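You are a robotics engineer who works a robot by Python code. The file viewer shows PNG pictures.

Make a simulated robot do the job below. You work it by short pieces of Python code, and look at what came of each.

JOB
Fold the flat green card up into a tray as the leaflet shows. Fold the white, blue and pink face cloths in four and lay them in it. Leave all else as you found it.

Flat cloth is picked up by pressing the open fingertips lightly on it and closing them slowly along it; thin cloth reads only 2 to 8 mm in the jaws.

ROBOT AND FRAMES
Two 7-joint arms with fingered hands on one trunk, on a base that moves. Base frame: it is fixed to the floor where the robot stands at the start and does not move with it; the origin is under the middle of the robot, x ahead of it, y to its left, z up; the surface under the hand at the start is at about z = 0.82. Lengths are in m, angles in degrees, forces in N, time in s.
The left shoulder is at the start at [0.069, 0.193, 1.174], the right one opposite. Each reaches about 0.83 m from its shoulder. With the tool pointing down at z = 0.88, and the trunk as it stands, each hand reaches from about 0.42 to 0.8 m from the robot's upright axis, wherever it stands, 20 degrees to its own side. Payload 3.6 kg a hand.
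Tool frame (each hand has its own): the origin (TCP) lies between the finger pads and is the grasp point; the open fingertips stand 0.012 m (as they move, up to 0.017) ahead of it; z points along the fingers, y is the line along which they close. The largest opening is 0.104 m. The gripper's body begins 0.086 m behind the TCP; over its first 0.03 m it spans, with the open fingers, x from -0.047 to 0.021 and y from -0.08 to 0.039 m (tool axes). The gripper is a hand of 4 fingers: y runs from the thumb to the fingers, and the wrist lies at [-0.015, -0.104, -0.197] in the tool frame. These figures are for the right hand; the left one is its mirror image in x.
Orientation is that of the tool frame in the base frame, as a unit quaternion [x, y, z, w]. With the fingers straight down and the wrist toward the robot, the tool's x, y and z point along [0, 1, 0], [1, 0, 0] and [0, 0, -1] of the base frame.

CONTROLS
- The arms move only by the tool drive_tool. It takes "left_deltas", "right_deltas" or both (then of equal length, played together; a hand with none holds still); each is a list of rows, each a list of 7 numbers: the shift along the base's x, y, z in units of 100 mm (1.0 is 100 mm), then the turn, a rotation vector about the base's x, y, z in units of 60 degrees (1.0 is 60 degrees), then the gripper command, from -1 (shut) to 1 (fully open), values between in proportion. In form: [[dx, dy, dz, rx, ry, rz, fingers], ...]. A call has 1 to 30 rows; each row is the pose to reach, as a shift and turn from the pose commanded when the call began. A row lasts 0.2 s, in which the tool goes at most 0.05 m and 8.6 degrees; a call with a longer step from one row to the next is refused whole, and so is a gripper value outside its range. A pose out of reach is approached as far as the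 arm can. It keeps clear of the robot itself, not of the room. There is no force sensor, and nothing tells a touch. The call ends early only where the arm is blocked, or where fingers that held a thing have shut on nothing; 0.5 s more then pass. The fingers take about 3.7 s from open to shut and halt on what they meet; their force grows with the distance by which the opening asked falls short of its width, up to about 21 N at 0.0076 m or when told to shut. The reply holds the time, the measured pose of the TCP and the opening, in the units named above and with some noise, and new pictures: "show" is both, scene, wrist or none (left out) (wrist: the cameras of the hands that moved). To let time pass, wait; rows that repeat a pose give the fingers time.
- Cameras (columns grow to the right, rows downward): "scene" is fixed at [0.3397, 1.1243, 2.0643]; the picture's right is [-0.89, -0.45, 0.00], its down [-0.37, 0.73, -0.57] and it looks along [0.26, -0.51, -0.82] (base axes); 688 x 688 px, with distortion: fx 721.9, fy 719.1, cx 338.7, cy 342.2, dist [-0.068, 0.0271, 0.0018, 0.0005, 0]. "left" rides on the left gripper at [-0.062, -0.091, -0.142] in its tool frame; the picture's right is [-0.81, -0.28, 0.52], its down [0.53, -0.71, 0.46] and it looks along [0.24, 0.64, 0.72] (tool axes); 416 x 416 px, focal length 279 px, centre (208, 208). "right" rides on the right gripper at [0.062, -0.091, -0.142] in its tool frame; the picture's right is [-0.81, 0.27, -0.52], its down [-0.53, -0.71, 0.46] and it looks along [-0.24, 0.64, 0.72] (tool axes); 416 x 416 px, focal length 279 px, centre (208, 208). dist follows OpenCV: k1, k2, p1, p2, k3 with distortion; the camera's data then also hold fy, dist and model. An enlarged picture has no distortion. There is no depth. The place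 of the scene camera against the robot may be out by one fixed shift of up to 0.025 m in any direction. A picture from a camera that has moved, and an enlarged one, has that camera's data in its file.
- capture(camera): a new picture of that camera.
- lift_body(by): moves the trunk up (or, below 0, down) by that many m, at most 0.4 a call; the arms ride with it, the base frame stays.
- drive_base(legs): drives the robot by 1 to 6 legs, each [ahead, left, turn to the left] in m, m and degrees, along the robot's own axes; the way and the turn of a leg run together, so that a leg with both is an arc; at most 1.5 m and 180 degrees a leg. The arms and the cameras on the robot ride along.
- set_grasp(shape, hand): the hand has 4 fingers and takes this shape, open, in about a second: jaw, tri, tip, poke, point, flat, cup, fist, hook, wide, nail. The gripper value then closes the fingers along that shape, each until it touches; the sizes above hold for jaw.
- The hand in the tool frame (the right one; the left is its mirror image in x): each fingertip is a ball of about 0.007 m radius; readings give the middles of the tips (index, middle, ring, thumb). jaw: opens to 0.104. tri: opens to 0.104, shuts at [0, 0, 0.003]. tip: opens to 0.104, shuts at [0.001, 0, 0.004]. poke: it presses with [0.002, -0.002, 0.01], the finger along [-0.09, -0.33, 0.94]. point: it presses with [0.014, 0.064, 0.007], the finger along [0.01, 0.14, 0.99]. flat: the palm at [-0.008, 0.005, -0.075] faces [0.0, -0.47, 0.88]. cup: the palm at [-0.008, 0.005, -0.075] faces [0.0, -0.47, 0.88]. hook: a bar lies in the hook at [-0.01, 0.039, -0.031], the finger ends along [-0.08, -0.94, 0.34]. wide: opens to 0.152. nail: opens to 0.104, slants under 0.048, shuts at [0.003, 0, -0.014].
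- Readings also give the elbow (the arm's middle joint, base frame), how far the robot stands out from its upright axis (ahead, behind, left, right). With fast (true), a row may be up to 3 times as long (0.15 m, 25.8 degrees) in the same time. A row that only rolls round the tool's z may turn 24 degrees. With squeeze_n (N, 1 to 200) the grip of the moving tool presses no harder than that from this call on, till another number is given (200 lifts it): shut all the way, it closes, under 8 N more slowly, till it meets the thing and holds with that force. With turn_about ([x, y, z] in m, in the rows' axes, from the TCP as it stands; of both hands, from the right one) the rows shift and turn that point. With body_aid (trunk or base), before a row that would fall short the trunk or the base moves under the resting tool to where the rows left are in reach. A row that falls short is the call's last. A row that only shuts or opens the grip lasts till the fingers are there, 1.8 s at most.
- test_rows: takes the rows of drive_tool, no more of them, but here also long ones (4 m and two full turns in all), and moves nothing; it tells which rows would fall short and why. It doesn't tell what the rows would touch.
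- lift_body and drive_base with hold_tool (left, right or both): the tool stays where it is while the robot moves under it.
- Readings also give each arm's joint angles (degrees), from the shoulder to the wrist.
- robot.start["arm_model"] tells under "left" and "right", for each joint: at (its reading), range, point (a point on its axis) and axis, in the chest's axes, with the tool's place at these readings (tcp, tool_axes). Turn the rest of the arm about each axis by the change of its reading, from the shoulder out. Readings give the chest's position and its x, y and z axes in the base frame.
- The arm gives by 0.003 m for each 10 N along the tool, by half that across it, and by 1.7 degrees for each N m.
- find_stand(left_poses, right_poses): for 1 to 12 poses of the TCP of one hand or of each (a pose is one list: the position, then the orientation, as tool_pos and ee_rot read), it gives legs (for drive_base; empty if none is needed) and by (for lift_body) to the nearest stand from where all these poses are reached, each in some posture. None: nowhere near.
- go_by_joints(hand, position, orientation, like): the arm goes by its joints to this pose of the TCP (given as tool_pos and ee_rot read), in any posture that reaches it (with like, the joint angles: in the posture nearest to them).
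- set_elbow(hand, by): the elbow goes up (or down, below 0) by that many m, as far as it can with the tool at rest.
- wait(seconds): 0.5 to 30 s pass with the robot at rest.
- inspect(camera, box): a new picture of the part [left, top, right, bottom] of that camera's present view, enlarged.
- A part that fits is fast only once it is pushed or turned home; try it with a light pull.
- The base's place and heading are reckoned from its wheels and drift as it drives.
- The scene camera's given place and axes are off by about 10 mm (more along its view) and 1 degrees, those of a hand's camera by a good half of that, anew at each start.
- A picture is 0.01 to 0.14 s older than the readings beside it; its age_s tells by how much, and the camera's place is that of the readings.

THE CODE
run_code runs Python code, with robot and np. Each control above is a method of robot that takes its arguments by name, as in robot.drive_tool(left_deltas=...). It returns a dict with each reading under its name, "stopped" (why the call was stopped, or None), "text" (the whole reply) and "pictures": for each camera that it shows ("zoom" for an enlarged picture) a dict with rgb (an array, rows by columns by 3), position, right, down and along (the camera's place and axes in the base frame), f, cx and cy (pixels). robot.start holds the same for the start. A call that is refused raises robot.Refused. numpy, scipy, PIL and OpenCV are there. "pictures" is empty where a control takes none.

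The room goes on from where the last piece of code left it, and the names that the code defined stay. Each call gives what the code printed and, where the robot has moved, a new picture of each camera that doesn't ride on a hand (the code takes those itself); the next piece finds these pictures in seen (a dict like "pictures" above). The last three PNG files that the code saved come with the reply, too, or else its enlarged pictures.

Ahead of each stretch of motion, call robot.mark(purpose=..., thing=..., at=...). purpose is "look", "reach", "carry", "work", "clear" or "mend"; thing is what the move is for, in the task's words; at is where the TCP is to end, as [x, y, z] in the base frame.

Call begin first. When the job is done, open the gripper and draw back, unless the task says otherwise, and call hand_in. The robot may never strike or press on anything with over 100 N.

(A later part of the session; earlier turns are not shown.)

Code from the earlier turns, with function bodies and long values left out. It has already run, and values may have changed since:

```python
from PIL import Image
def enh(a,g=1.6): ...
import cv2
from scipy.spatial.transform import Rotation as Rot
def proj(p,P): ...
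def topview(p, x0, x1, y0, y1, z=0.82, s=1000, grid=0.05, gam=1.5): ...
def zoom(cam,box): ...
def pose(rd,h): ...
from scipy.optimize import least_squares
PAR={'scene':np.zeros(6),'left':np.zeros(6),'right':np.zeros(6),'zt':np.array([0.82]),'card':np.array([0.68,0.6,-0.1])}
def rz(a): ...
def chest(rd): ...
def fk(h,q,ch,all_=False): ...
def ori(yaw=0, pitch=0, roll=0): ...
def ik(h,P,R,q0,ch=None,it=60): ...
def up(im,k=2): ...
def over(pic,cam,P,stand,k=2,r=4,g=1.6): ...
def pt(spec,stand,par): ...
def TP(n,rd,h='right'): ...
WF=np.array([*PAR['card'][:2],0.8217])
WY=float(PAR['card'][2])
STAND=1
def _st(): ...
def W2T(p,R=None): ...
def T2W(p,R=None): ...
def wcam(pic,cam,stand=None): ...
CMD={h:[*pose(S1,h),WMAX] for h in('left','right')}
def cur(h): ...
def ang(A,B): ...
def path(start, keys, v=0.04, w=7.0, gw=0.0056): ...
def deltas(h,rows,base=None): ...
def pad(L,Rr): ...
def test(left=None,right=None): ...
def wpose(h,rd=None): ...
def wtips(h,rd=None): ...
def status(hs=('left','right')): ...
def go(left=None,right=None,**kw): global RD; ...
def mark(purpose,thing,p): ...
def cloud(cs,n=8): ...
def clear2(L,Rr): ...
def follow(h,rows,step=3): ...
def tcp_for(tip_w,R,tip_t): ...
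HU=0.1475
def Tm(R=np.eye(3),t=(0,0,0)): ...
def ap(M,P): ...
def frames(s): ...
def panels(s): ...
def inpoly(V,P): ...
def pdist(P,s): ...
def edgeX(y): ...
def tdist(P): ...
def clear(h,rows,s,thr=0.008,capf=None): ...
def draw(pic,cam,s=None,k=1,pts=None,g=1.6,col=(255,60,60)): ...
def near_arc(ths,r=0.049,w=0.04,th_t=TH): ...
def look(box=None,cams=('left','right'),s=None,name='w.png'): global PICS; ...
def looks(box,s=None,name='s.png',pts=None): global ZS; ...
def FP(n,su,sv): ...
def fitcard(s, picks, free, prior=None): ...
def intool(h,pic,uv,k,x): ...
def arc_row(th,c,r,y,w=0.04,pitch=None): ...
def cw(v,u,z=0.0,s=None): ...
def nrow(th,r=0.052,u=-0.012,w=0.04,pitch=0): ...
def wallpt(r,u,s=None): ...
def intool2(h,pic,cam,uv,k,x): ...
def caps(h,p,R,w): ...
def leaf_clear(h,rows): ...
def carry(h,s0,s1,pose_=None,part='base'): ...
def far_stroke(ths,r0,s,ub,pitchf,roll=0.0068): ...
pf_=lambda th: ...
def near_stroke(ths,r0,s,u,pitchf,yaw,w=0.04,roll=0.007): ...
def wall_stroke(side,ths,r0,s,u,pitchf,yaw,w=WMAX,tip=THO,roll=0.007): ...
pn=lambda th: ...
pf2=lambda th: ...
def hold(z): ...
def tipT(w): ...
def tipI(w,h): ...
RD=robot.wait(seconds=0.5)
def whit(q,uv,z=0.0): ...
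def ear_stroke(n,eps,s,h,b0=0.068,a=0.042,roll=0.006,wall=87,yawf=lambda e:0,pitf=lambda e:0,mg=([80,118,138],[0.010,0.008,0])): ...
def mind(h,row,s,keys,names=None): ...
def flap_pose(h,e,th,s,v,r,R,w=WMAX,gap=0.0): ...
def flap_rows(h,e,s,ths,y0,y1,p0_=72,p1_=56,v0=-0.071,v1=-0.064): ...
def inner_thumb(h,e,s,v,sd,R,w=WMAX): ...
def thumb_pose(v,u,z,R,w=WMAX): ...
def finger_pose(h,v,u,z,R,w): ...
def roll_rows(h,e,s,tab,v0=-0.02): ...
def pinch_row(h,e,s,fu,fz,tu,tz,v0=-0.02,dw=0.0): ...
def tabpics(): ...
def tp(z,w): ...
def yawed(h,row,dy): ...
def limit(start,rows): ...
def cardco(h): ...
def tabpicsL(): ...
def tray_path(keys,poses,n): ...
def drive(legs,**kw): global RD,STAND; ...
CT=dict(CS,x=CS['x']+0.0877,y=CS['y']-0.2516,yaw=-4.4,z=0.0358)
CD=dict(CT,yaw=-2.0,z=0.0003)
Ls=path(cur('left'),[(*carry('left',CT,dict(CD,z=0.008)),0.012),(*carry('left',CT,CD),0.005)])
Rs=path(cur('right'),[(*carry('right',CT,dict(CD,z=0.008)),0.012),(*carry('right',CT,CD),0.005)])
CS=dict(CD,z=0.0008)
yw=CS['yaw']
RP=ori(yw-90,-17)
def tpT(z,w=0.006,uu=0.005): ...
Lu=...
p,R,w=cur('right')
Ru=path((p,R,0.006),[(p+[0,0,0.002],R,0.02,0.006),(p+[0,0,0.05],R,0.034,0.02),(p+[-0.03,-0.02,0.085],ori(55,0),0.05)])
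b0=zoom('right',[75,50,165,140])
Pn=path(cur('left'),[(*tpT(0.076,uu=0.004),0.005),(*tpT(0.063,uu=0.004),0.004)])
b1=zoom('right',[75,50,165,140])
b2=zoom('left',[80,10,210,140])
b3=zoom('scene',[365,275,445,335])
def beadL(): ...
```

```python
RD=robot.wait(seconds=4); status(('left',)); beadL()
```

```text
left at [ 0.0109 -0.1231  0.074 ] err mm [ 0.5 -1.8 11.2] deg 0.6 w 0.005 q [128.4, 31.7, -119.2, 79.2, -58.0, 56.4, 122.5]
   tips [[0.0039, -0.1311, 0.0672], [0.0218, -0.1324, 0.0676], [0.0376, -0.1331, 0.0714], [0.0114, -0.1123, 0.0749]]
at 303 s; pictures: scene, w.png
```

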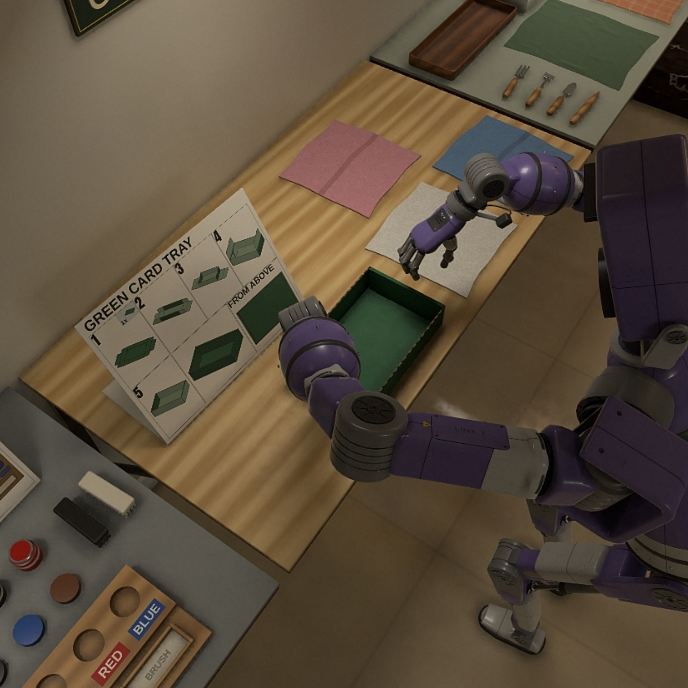

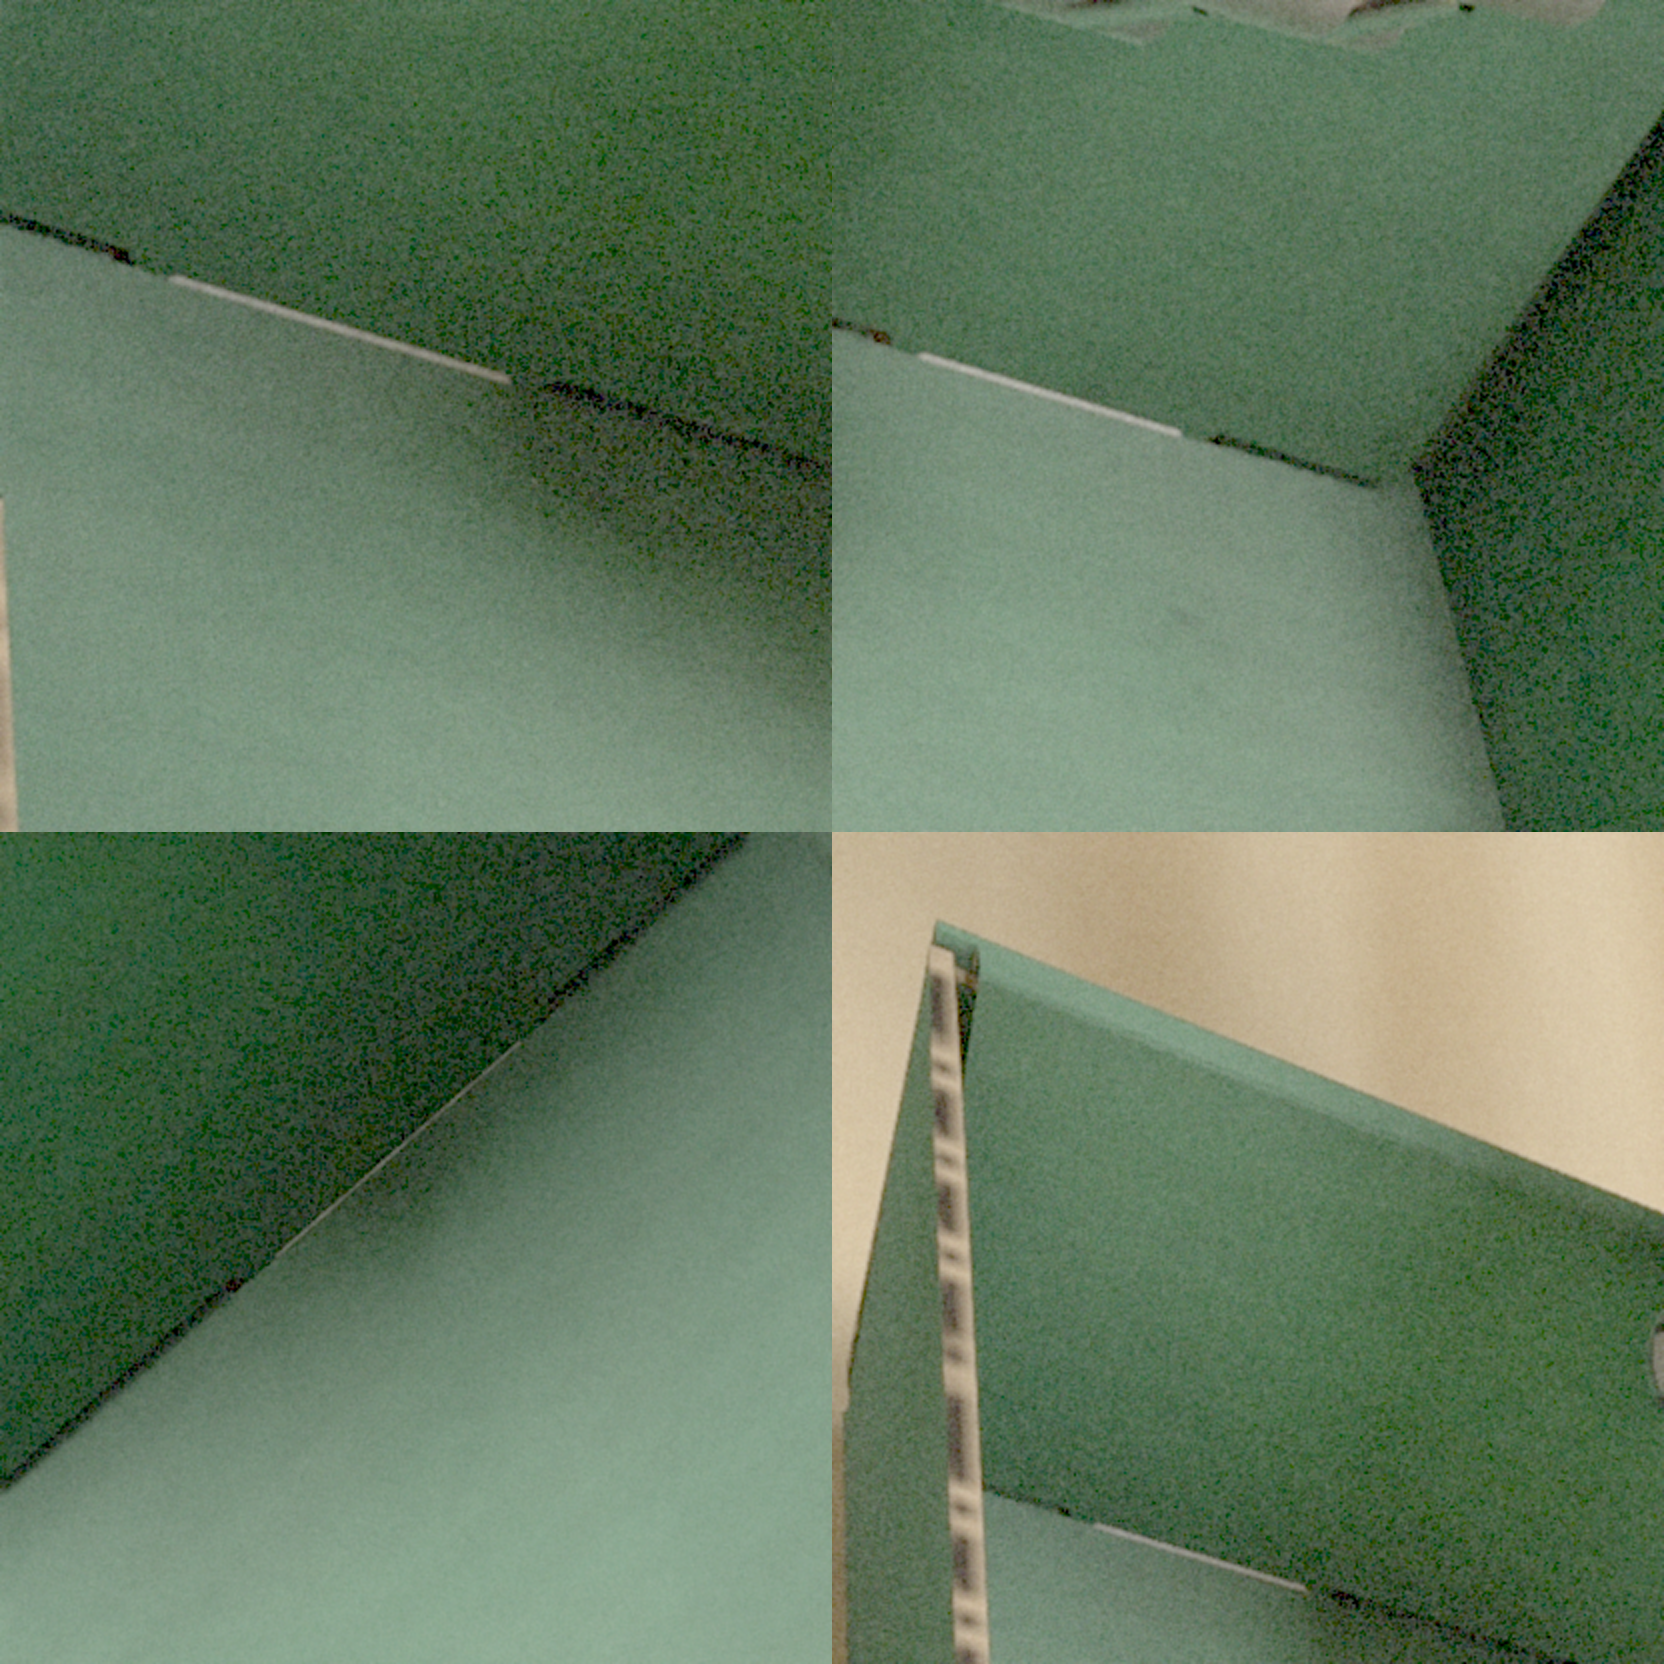

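```python
def w_of(n): return (rz(-WY)@(np.r_[PAR[n],WF[2]]-WF))[:2]
for n in PAR:
    if n.startswith('p_'): print(n,w_of(n).round(4))
def robotW():
    a=RD['robot x, y, heading']; p,R=T2W(np.array([a[0],a[1],0]),rz(np.radians(a[2]))); return p[:2],np.degrees(np.arctan2(R[1,0],R[0,0]))
print(robotW())
dY=-0.66-robotW()[0][1]; print(dY)
PLg=np.array([0.02,-0.62+0.092-dY,0.125]); PRg=np.array([0.02,-0.62-0.092-dY,0.125])
RL=ori(-4,0,-4); RRt=ori(4,0,4); print(RL.round(2),RRt.round(2))
p,R,w=cur('left')
Lp=path(cur('left'),[(p+[0,0,0.03],R,0.012,0.014),(np.array([0.0,-0.115,0.135]),ori(-55,5),0.035),(PLg,RL,0.055)])
Rp=path(cur('right'),[(PRg,RRt,0.055)])
clear2(Lp,Rp); test(left=Lp,right=Rp); follow('left',Lp,2); leaf_clear('left',Lp)
```

```text
p_wFR [ 0.1507 -0.7486]
p_wFL [ 0.1539 -0.4905]
p_wNR [-0.1108 -0.7426]
p_wNL [-0.1074 -0.4848]
p_pFR [ 0.4595 -0.8362]
p_pFL [ 0.4589 -0.5798]
p_pNR [ 0.1968 -0.8341]
p_pNL [ 0.1971 -0.577 ]
p_bFR [ 0.1281 -1.0676]
p_bFL [ 0.1546 -0.8119]
p_bNL [-0.1059 -0.7814]
(array([-0.54149598, -0.24822012]), np.float64(-0.4208512434588629))
-0.41177987565269253
[[ 0.07  1.   -0.  ]
 [ 1.   -0.07 -0.07]
 [-0.07  0.   -1.  ]] [[-0.07  1.   -0.  ]
 [ 1.    0.07  0.07]
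 [ 0.07  0.   -1.  ]]
hand-hand clearance (0.057, 17, 'cam', 'cam')
test 18 rows: left hand would fall short: row 12, 13, 14, 15, 16, 17, 18 (row 12: joint 3, 7 at its end (1 is at the shoulder); short by 0.002 m and 7.0 degrees; another posture of the arm reaches the last pose; with body_aid the robot looks for a place from which the rows are in reach)
left fingertips at the last pose, as now bent (base frame): [[0.723, 0.504, 0.943], [0.726, 0.52, 0.942], [0.729, 0.536, 0.945], [0.704, 0.513, 0.944]]
right fingertips at the last pose, as now bent (base frame): [[0.727, 0.333, 0.943], [0.726, 0.316, 0.941], [0.727, 0.299, 0.944], [0.662, 0.329, 0.943]]
   0 [ 122.   34. -108.   79.  -66.   63.  126.] 0.0 39
   2 [118.  36. -97.  80. -73.  70. 129.] 0.0 43
   4 [115.  41. -91.  85. -74.  67. 135.] 0.0 37
   6 [113.  50. -87.  94. -77.  57. 147.] 0.0 25
   8 [111.  56. -86. 102. -84.  48. 164.] 0.0 8
   10 [  98.   55.  -70.  107. -101.   55.  172.] 0.053 0
   12 [  62.   16.   -8.  110. -142.  100.  172.] 0.0079 0
   14 [  61.    2.   -0.  111. -163.  106.  172.] 0.0011 0
   16 [  60.   -1.   -2.  112. -164.  106.  172.] 0.0646 0
   17 [  60.   -2.   -2.  112. -164.  106.  172.] 0.0895 0
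leaflet clearance 0.153
at 303 s; pictures: scene
```

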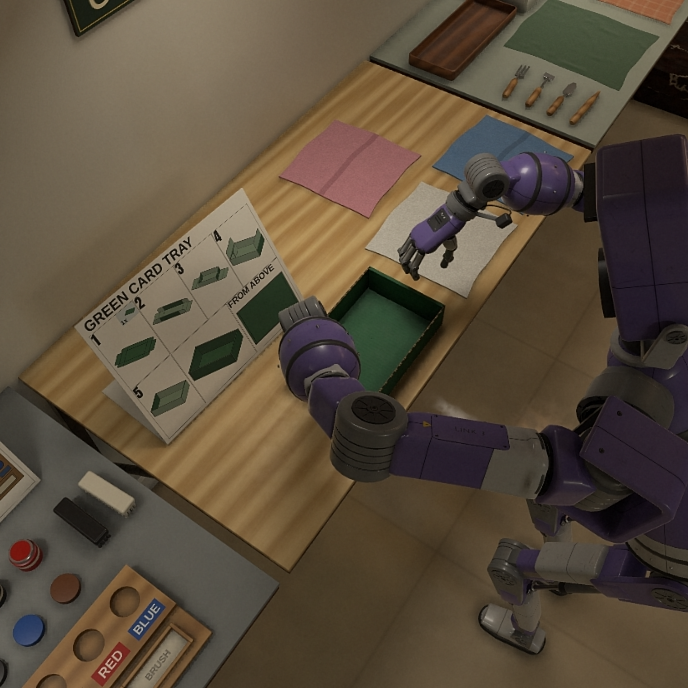

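```python
Lp=path(cur('left'),[(p+[0,0,0.025],R,0.016,0.012),(p+[-0.02,0.0,0.085],ori(-75,-4),0.05)])
ch=chest(RD); qa=np.array(RD['left_joint angles'])
for r_ in Lp: qa,e,m=ik('left',*W2T(*r_[:2]),qa,ch,it=14)
qb,e,m=ik('left',*W2T(PLg,RL),[80,25,-51,85,30,-76,40],ch); print(qa.round(),qb.round(),e)
rows=[(*T2W(*fk('left',qa+(qb-qa)*t,ch,True)[:2]),0.05) for t in np.linspace(0,1,13)]
print([r_[0].round(2).tolist() for r_ in rows]); clear('left',rows,CS,0.06); leaf_clear('left',rows); clear2(rows,[Rp[-1]]); print(len(Lp),len(Rp))
```

```text
[115.  48. -87.  94. -74.  63. 147.] [ 97.  47. -69. 111.  50. -76.  59.] 2.1534908786497363e-16
[[-0.01, -0.12, 0.15], [-0.01, -0.18, 0.18], [0.0, -0.22, 0.21], [0.02, -0.25, 0.25], [0.04, -0.26, 0.29], [0.06, -0.25, 0.31], [0.09, -0.24, 0.32], [0.11, -0.22, 0.31], [0.12, -0.19, 0.29], [0.12, -0.17, 0.25], [0.1, -0.15, 0.21], [0.07, -0.13, 0.16], [0.02, -0.12, 0.13]]
left near: {'NL': (0.0528, 12, 'th2'), 'FL': (0.0494, 12, 'mid2'), 'L': (0.0456, 12, 'mid2'), 'Lt': (0.0456, 12, 'mid2'), 'Li': (0.046, 12, 'mid2')}
leaflet clearance 0.139
hand-hand clearance (0.017, 3, 'index2', 'palm1')
9 8
at 303 s; pictures: none, as the robot has not moved
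```

```python
clear2(rows,None)
mark('clear','green card tray',Lp[-1][0]); ok=go(left=Lp)
def byjoints(h,p,R,like):
    global RD
    P,Rt=W2T(p,R); RD=robot.go_by_joints(hand=h,position=[float(x) for x in P],orientation=[float(x) for x in Rot.from_matrix(Rt).as_quat()],like=[float(x) for x in like])
    print('stopped',RD['stopped']); CMD[h]=[P,Rt,CMD[h][2]]
mark('reach','white face cloth',np.array([0.02,-0.53,0.135]))
byjoints('left',PLg+[0,0,0.01],RL,[85,35,-55,108,35,-80,50]); status()
if not RD['stopped']:
    drive([[0.0,-0.41,0]]); status(); print(robotW())
    CLW=np.array([[*w_of('p_'+n),0.004] for n in('wNL','wNR','wFR','wFL','pNL','pNR','pFR','pFL','bNL','bFL','bFR')])
    PICS={c:robot.capture(camera=c)['pictures'][c] for c in('left','right')}
    Image.fromarray(np.hstack([draw(PICS[c],c,CS,2,CLW,g=1.2) for c in PICS])).save('w.png'); looks([260,90,600,430],CS,pts=CLW)
```

```text
hand-hand clearance (0.112, 3, 'index2', 'palm1')
stopped None
left at [ 0.0201 -0.1154  0.1352] err mm [0.1 0.8 0.2] deg 0.3 w 0.0469 q [81.6, 40.1, -46.5, 111.0, 43.4, -87.8, 48.1]
   tips [[0.0519, -0.1239, 0.132], [0.0531, -0.1065, 0.1304], [0.0539, -0.0906, 0.1326], [-0.0123, -0.1137, 0.1321]]
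right at [-0.0374 -0.4189  0.1261] err mm [ 0.1 -1.  -0.4] deg 0.2 w 0.0492 q [78.4, 53.5, -43.7, 109.5, 79.7, -72.5, -11.7]
   tips [[-0.024, -0.389, 0.1229], [-0.0103, -0.3995, 0.1211], [0.0049, -0.4077, 0.1257], [-0.0569, -0.4462, 0.1234]]
stopped: None pose [ 0.1416  0.4381 -6.3   ] -> [ 0.0978  0.0343 -6.6   ]
[]
left at [ 0.0173 -0.522   0.1351] err mm [0.1 0.8 0.2] deg 0.4 w 0.0469 q [81.6, 40.1, -46.6, 111.1, 43.3, -87.8, 48.2]
   tips [[0.0492, -0.5304, 0.1319], [0.0503, -0.513, 0.1303], [0.0511, -0.4972, 0.1325], [-0.0151, -0.5204, 0.132]]
right at [-0.0391 -0.8252  0.126 ] err mm [ 0.1 -1.  -0.4] deg 0.6 w 0.0495 q [78.4, 53.5, -43.7, 109.4, 79.7, -72.5, -11.7]
   tips [[-0.0259, -0.7953, 0.1228], [-0.0121, -0.8057, 0.1209], [0.0031, -0.8138, 0.1256], [-0.0584, -0.8526, 0.1234]]
(array([-0.54370415, -0.65438266]), np.float64(-0.7208512434588619))
at 313 s; pictures: scene, w.png, s.png
```

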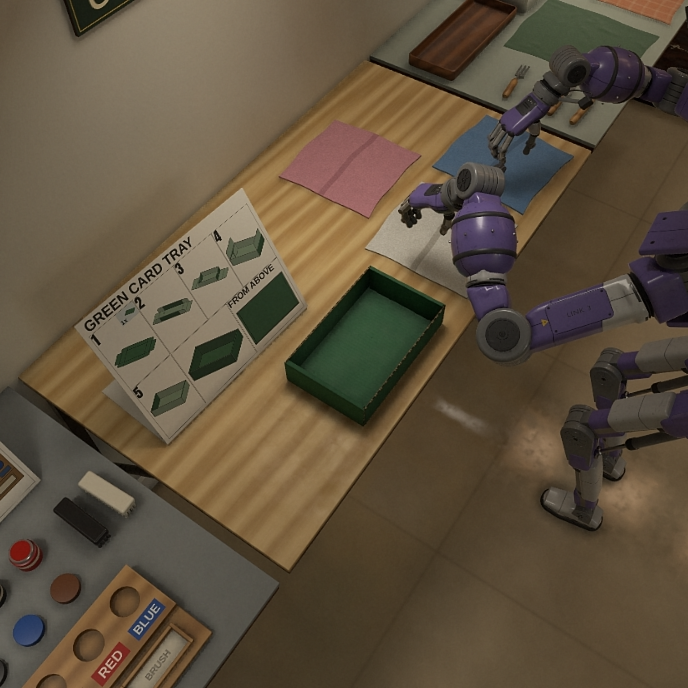

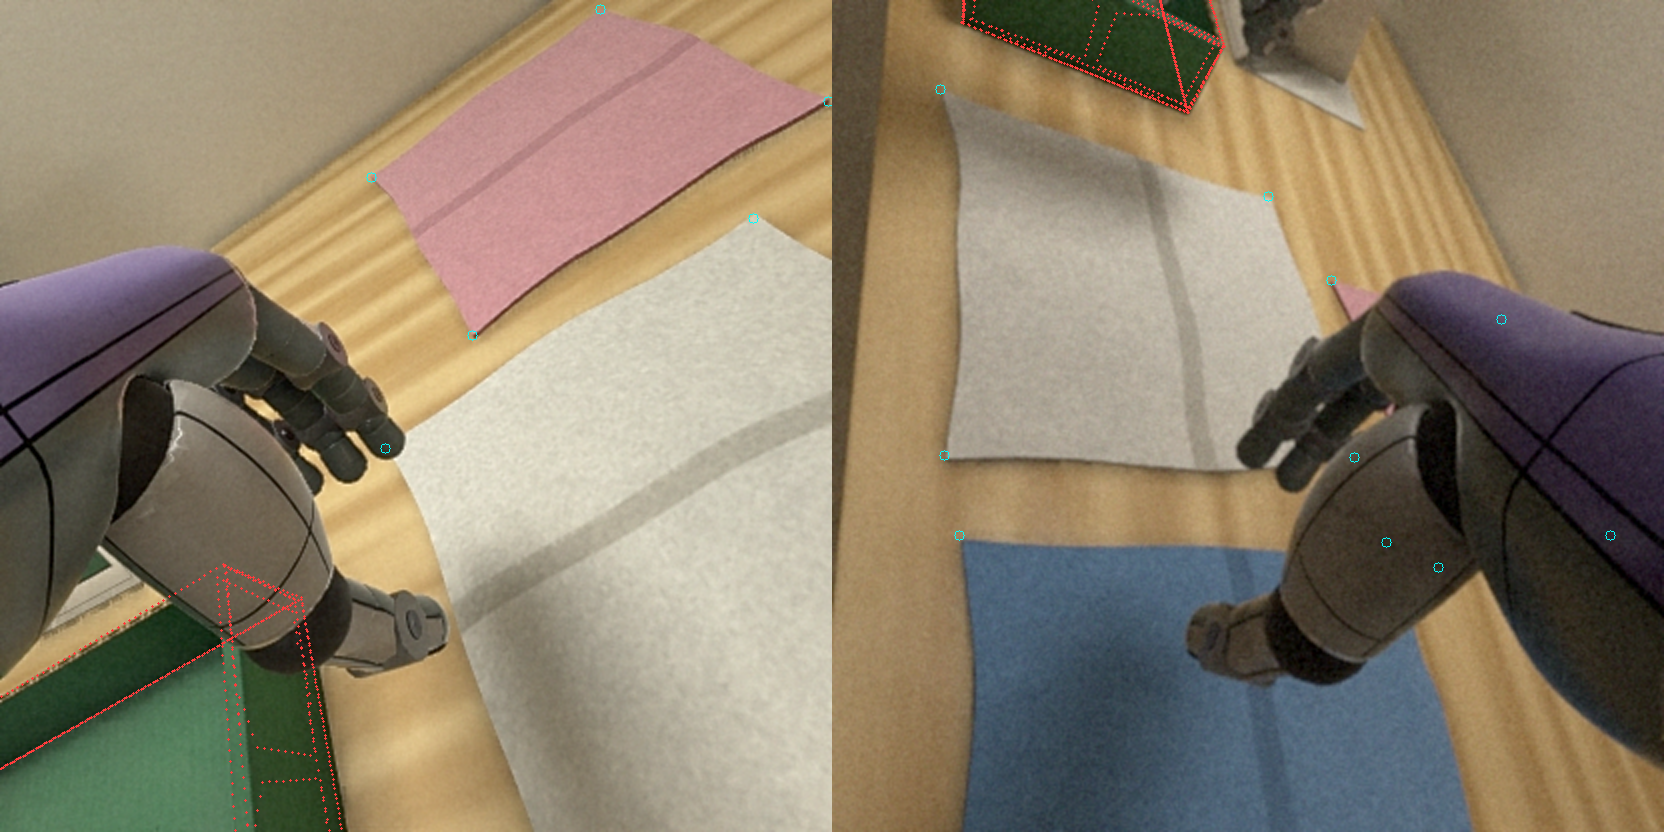

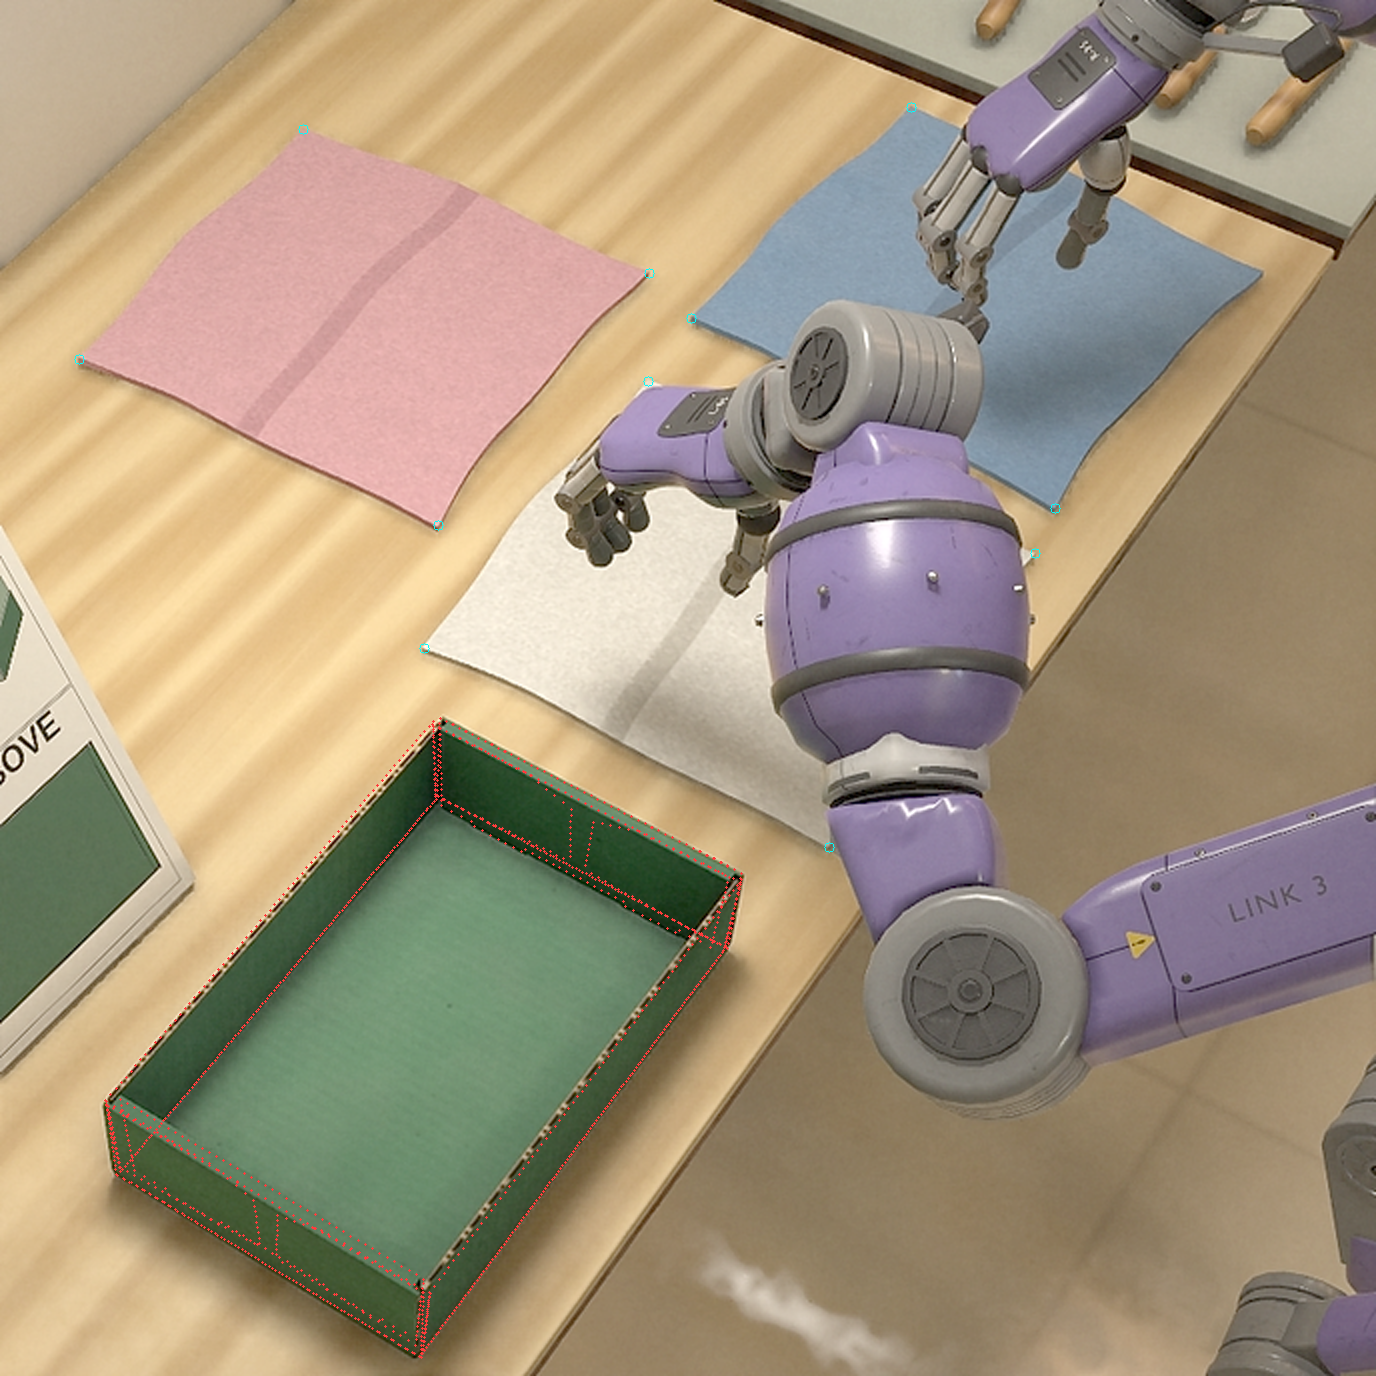

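```python
def fitstand(picks):
    k='st%d'%STAND; s0=PAR[k].copy(); old={h:[CMD[h][0].copy(),CMD[h][1].copy()] for h in CMD}
    def res(x):
        PAR[k]=s0+x*[0.001,0.001,0.001]; out=[]
        for pic,cam,sc,L in picks:
            q=wcam(pic,cam)
            for uv,P in L: out.append((proj(q,P)-((np.array(uv)+.5)/sc-.5))*((P-q['position'])@q['along'])/q['f']*1000)
        return np.r_[np.concatenate(out),0.1*x]
    r=least_squares(res,np.zeros(3),loss='soft_l1'); e=res(r.x); print(PAR[k],e[:-3].reshape(-1,2).round(1).tolist())
cc=lambda n:np.r_[w_of('p_'+n),0.004]
fitstand([(PICS['left'],'left',2,[((374,178),cc('pFL')),((476,335),cc('pNL')),((603,8),cc('pFR')),((757,216),cc('wFR'))]),(PICS['right'],'right',2,[((110,93),cc('wNL')),((113,457),cc('wNR')),((438,197),cc('wFL')),((501,283),cc('pNL')),((130,540),cc('bNL'))])])
status(); print(robotW())
def topW(pic,cam,x0,x1,y0,y1,z=0.004,s=1500,gam=1.2): return topview(wcam(pic,cam),x0,x1,y0,y1,z,s,0.05,gam)
a=topW(PICS['right'],'right',-0.15,0.2,-0.8,-0.44); b=topW(PICS['left'],'left',-0.15,0.2,-0.8,-0.44); print(type(a))
Image.fromarray(np.hstack([np.array(a),np.array(b)])).save('t.png')
```

```text
[0.00142472 0.0006097  0.00655642] [[-0.7, -3.2], [-0.9, -1.6], [-0.5, -1.3], [-0.2, -0.8], [-0.4, -0.7], [-0.1, 0.7], [-0.8, 1.2], [-0.3, -0.9], [-1.0, -0.3]]
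left at [ 0.0165 -0.5198  0.1351] err mm [0.1 0.8 0.2] deg 0.4 w 0.0469 q [81.6, 40.1, -46.6, 111.1, 43.3, -87.8, 48.2]
   tips [[0.0484, -0.5281, 0.1319], [0.0495, -0.5107, 0.1303], [0.0503, -0.4948, 0.1325], [-0.0158, -0.5182, 0.132]]
right at [-0.0392 -0.823   0.126 ] err mm [ 0.1 -1.  -0.4] deg 0.6 w 0.0495 q [78.4, 53.5, -43.7, 109.4, 79.7, -72.5, -11.7]
   tips [[-0.0261, -0.7931, 0.1228], [-0.0123, -0.8034, 0.1209], [0.0029, -0.8116, 0.1256], [-0.0586, -0.8505, 0.1234]]
(array([-0.54420284, -0.65316907]), np.float64(-0.6129038562738077))
<class 'numpy.ndarray'>
at 313 s; pictures: t.png
```

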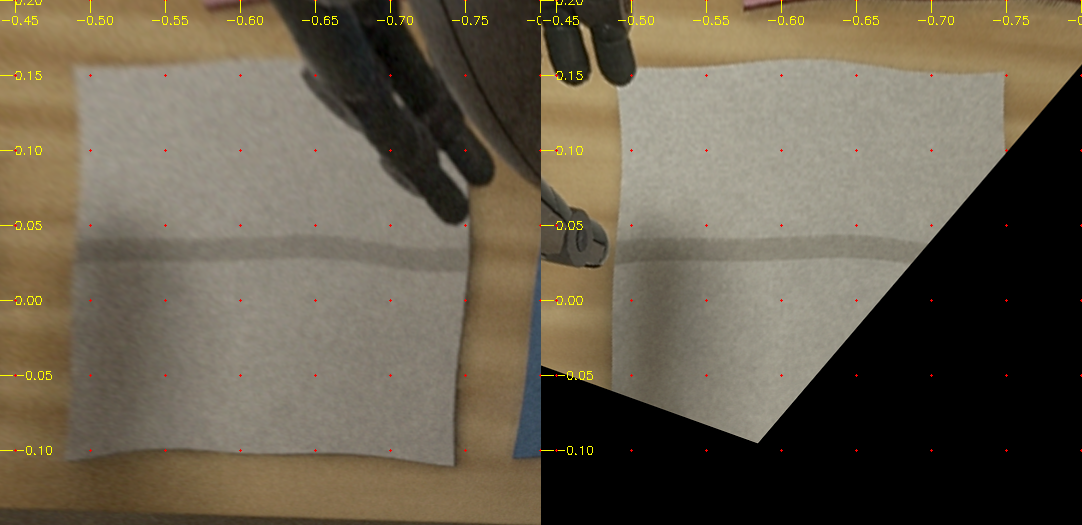

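```python
GL=np.array([0.027,-0.531,0.0]); GR=np.array([0.023,-0.708,0.0]); cy=-1.0
RL=ori(cy-4,0,-4); RRt=ori(cy+4,0,4); W0=0.056
Z=lambda z:np.array([0,0,z])
Rp=path(cur('right'),[(GR+[-0.008,-0.012,0.06],ori(cy+10,0,3),W0),(GR+Z(0.024),RRt,W0,0.022),(GR+Z(0.012),RRt,W0,0.006)])
Lp=path(cur('left'),[(GL+Z(0.06),RL,W0,0.0115),(GL+Z(0.024),RL,W0,0.022),(GL+Z(0.012),RL,W0,0.006)])
clear2(Lp,Rp); print(len(Lp),len(Rp)); clear('left',Lp,CS,0.03)
mark('reach','white face cloth',GL+Z(0.012)); ok=go(left=Lp,right=Rp,squeeze_n=12); status()
def closing(h,n=None,to=0.0,dp=np.zeros(3)):
    p,R,w=cur(h); n=n or int(np.ceil((w-to)/0.005)); return [(p+dp*t,R,w+(to-w)*t) for t in np.linspace(0,1,n+1)[1:]]
ok=go(left=closing('left'),right=closing('right')); status()
def look2(box=[340,140,540,340],g=1.2):
    global PICS,ZS
    PICS={c:robot.capture(camera=c)['pictures'][c] for c in('left','right')}
    Image.fromarray(np.hstack([draw(PICS[c],c,None,2,g=g) for c in PICS])).save('w.png'); ZS=zoom('scene',box); Image.fromarray(draw(ZS,'scene',None,2,g=g)).save('s.png')
look2()
```

```text
hand-hand clearance (0.05, 10, 'cam', 'cam')
11 11
left near: {'table': (-0.0003, 10, 'mid2')}
left at [ 0.0275 -0.5312  0.0133] err mm [ 0.5 -0.2  1.3] deg 0.3 w 0.0548 q [70.3, 36.9, -51.4, 101.6, 31.9, -71.9, 46.6]
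   tips [[0.0614, -0.5408, 0.0095], [0.0633, -0.5229, 0.0087], [0.0647, -0.5067, 0.0107], [-0.0076, -0.528, 0.011]]
right at [ 0.0234 -0.7095  0.0133] err mm [ 0.4 -1.5  1.3] deg 0.4 w 0.0551 q [73.0, 26.5, -56.2, 99.5, 24.8, -78.0, 53.4]
   tips [[0.0574, -0.7016, 0.0094], [0.0596, -0.7177, 0.0082], [0.0603, -0.7356, 0.011], [-0.0118, -0.7114, 0.0097]]
left at [ 0.0275 -0.5312  0.0133] err mm [ 0.5 -0.2  1.3] deg 0.3 w 0.0162 q [70.3, 36.9, -51.4, 101.6, 32.0, -71.9, 46.6]
   tips [[0.0396, -0.5382, 0.0105], [0.0421, -0.5208, 0.0099], [0.0402, -0.505, 0.0108], [0.021, -0.5316, 0.0128]]
right at [ 0.023  -0.7093  0.0128] err mm [ 0.  -1.3  0.8] deg 0.5 w 0.0152 q [73.0, 26.5, -56.2, 99.5, 24.9, -78.0, 53.4]
   tips [[0.0365, -0.7031, 0.0106], [0.0377, -0.7194, 0.009], [0.0362, -0.7359, 0.0112], [0.0164, -0.7084, 0.0115]]
at 320 s; pictures: scene, w.png, s.png
```

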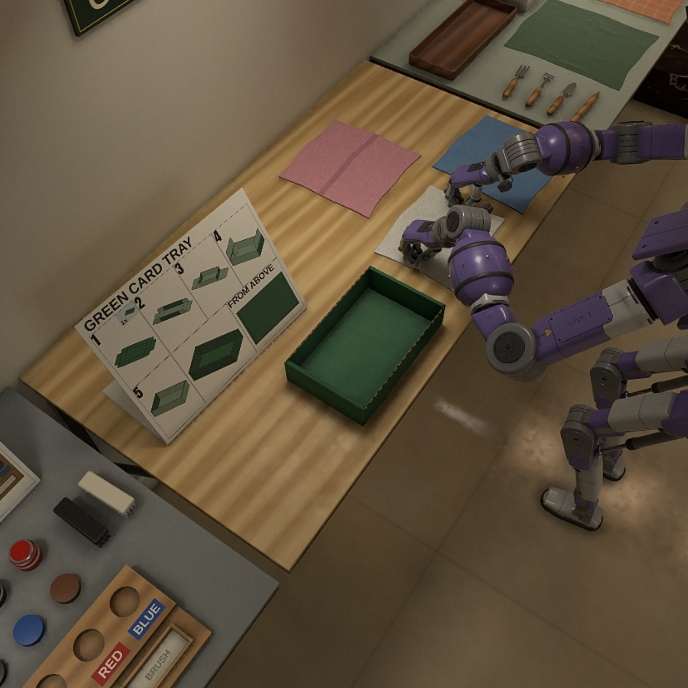

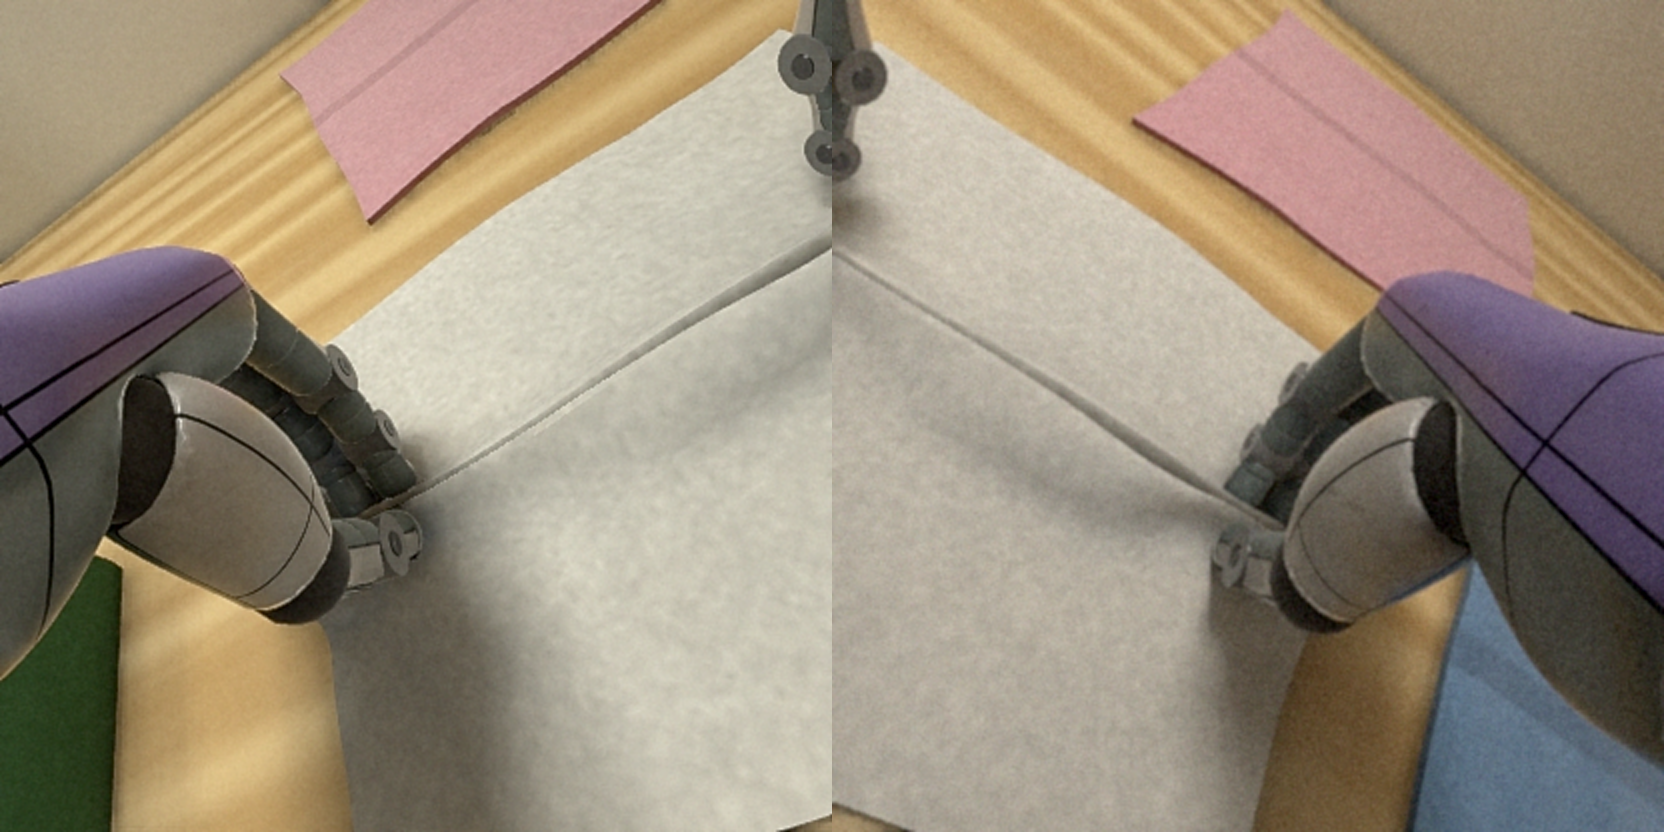

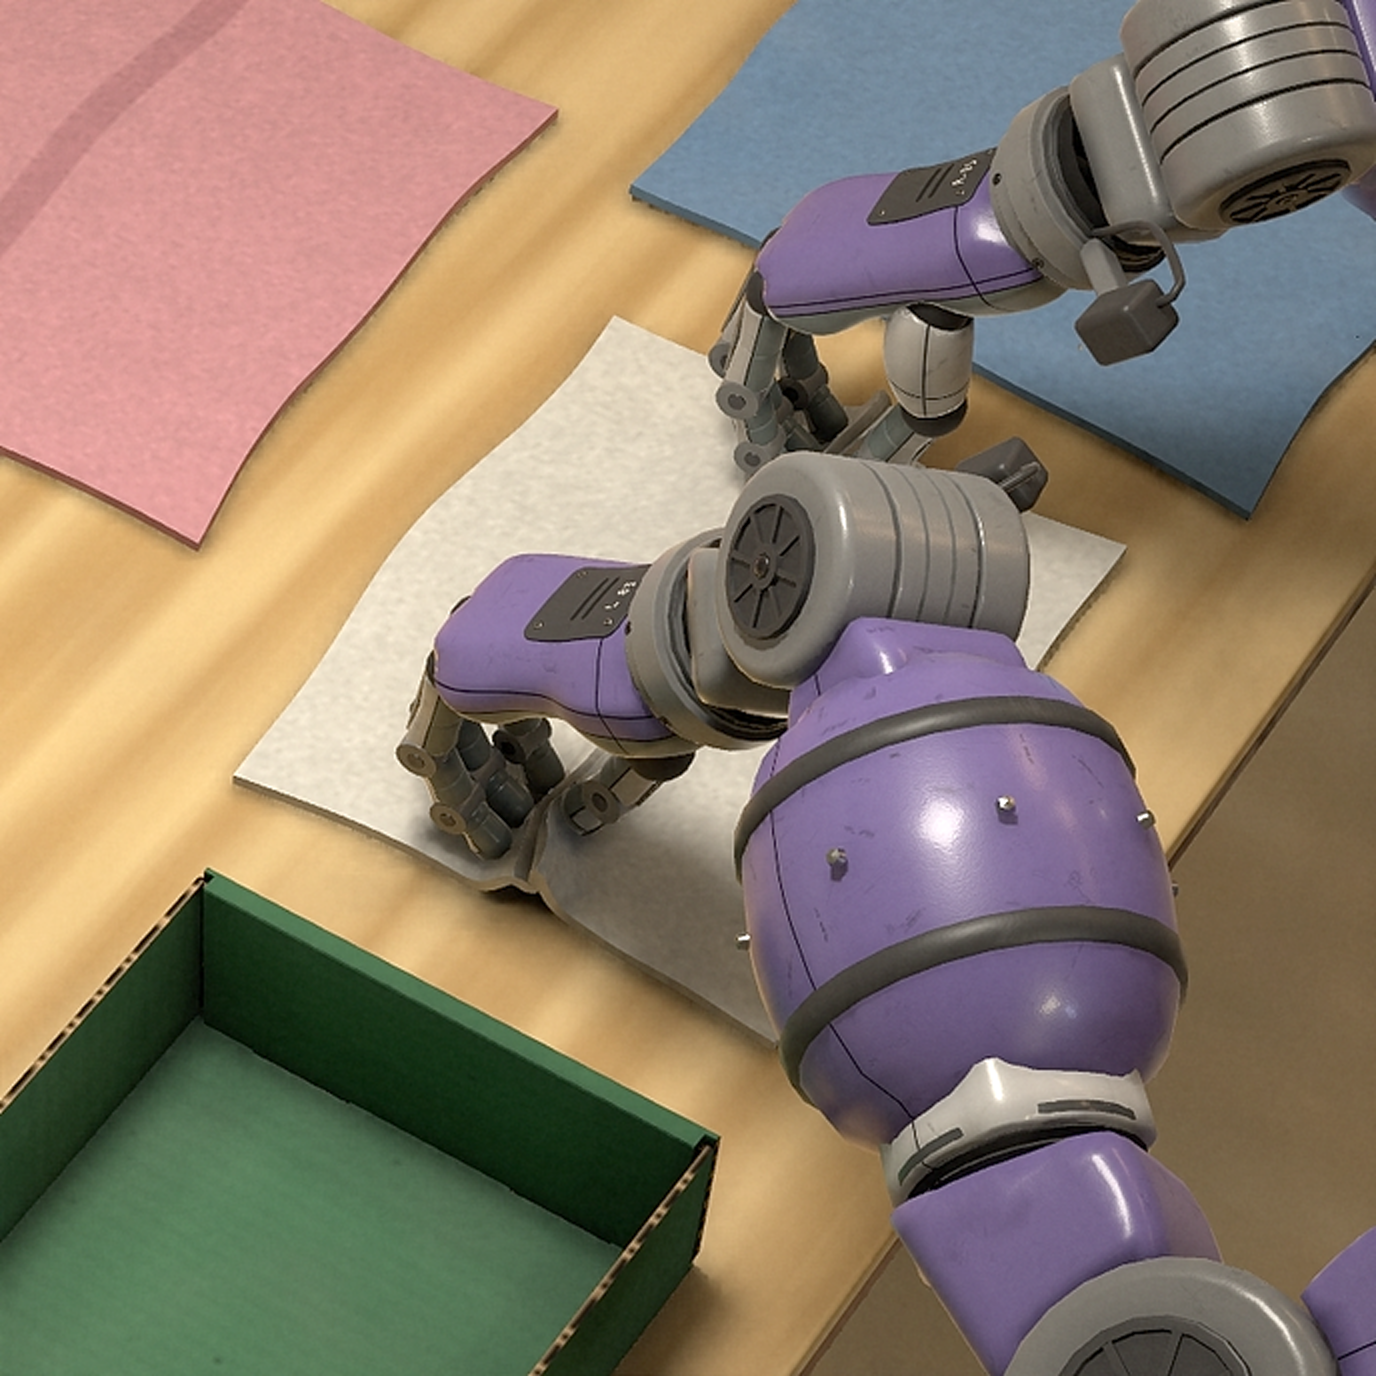

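```python
status()
look2([260,90,600,430])
```

```text
left at [ 0.0275 -0.5312  0.0133] err mm [ 0.5 -0.2  1.3] deg 0.3 w 0.0162 q [70.3, 36.9, -51.4, 101.6, 32.0, -71.9, 46.6]
   tips [[0.0396, -0.5382, 0.0105], [0.0421, -0.5208, 0.0099], [0.0402, -0.505, 0.0108], [0.021, -0.5316, 0.0128]]
right at [ 0.023  -0.7093  0.0128] err mm [ 0.  -1.3  0.8] deg 0.5 w 0.0152 q [73.0, 26.5, -56.2, 99.5, 24.9, -78.0, 53.4]
   tips [[0.0365, -0.7031, 0.0106], [0.0377, -0.7194, 0.009], [0.0362, -0.7359, 0.0112], [0.0164, -0.7084, 0.0115]]
at 320 s; pictures: w.png, s.png
```

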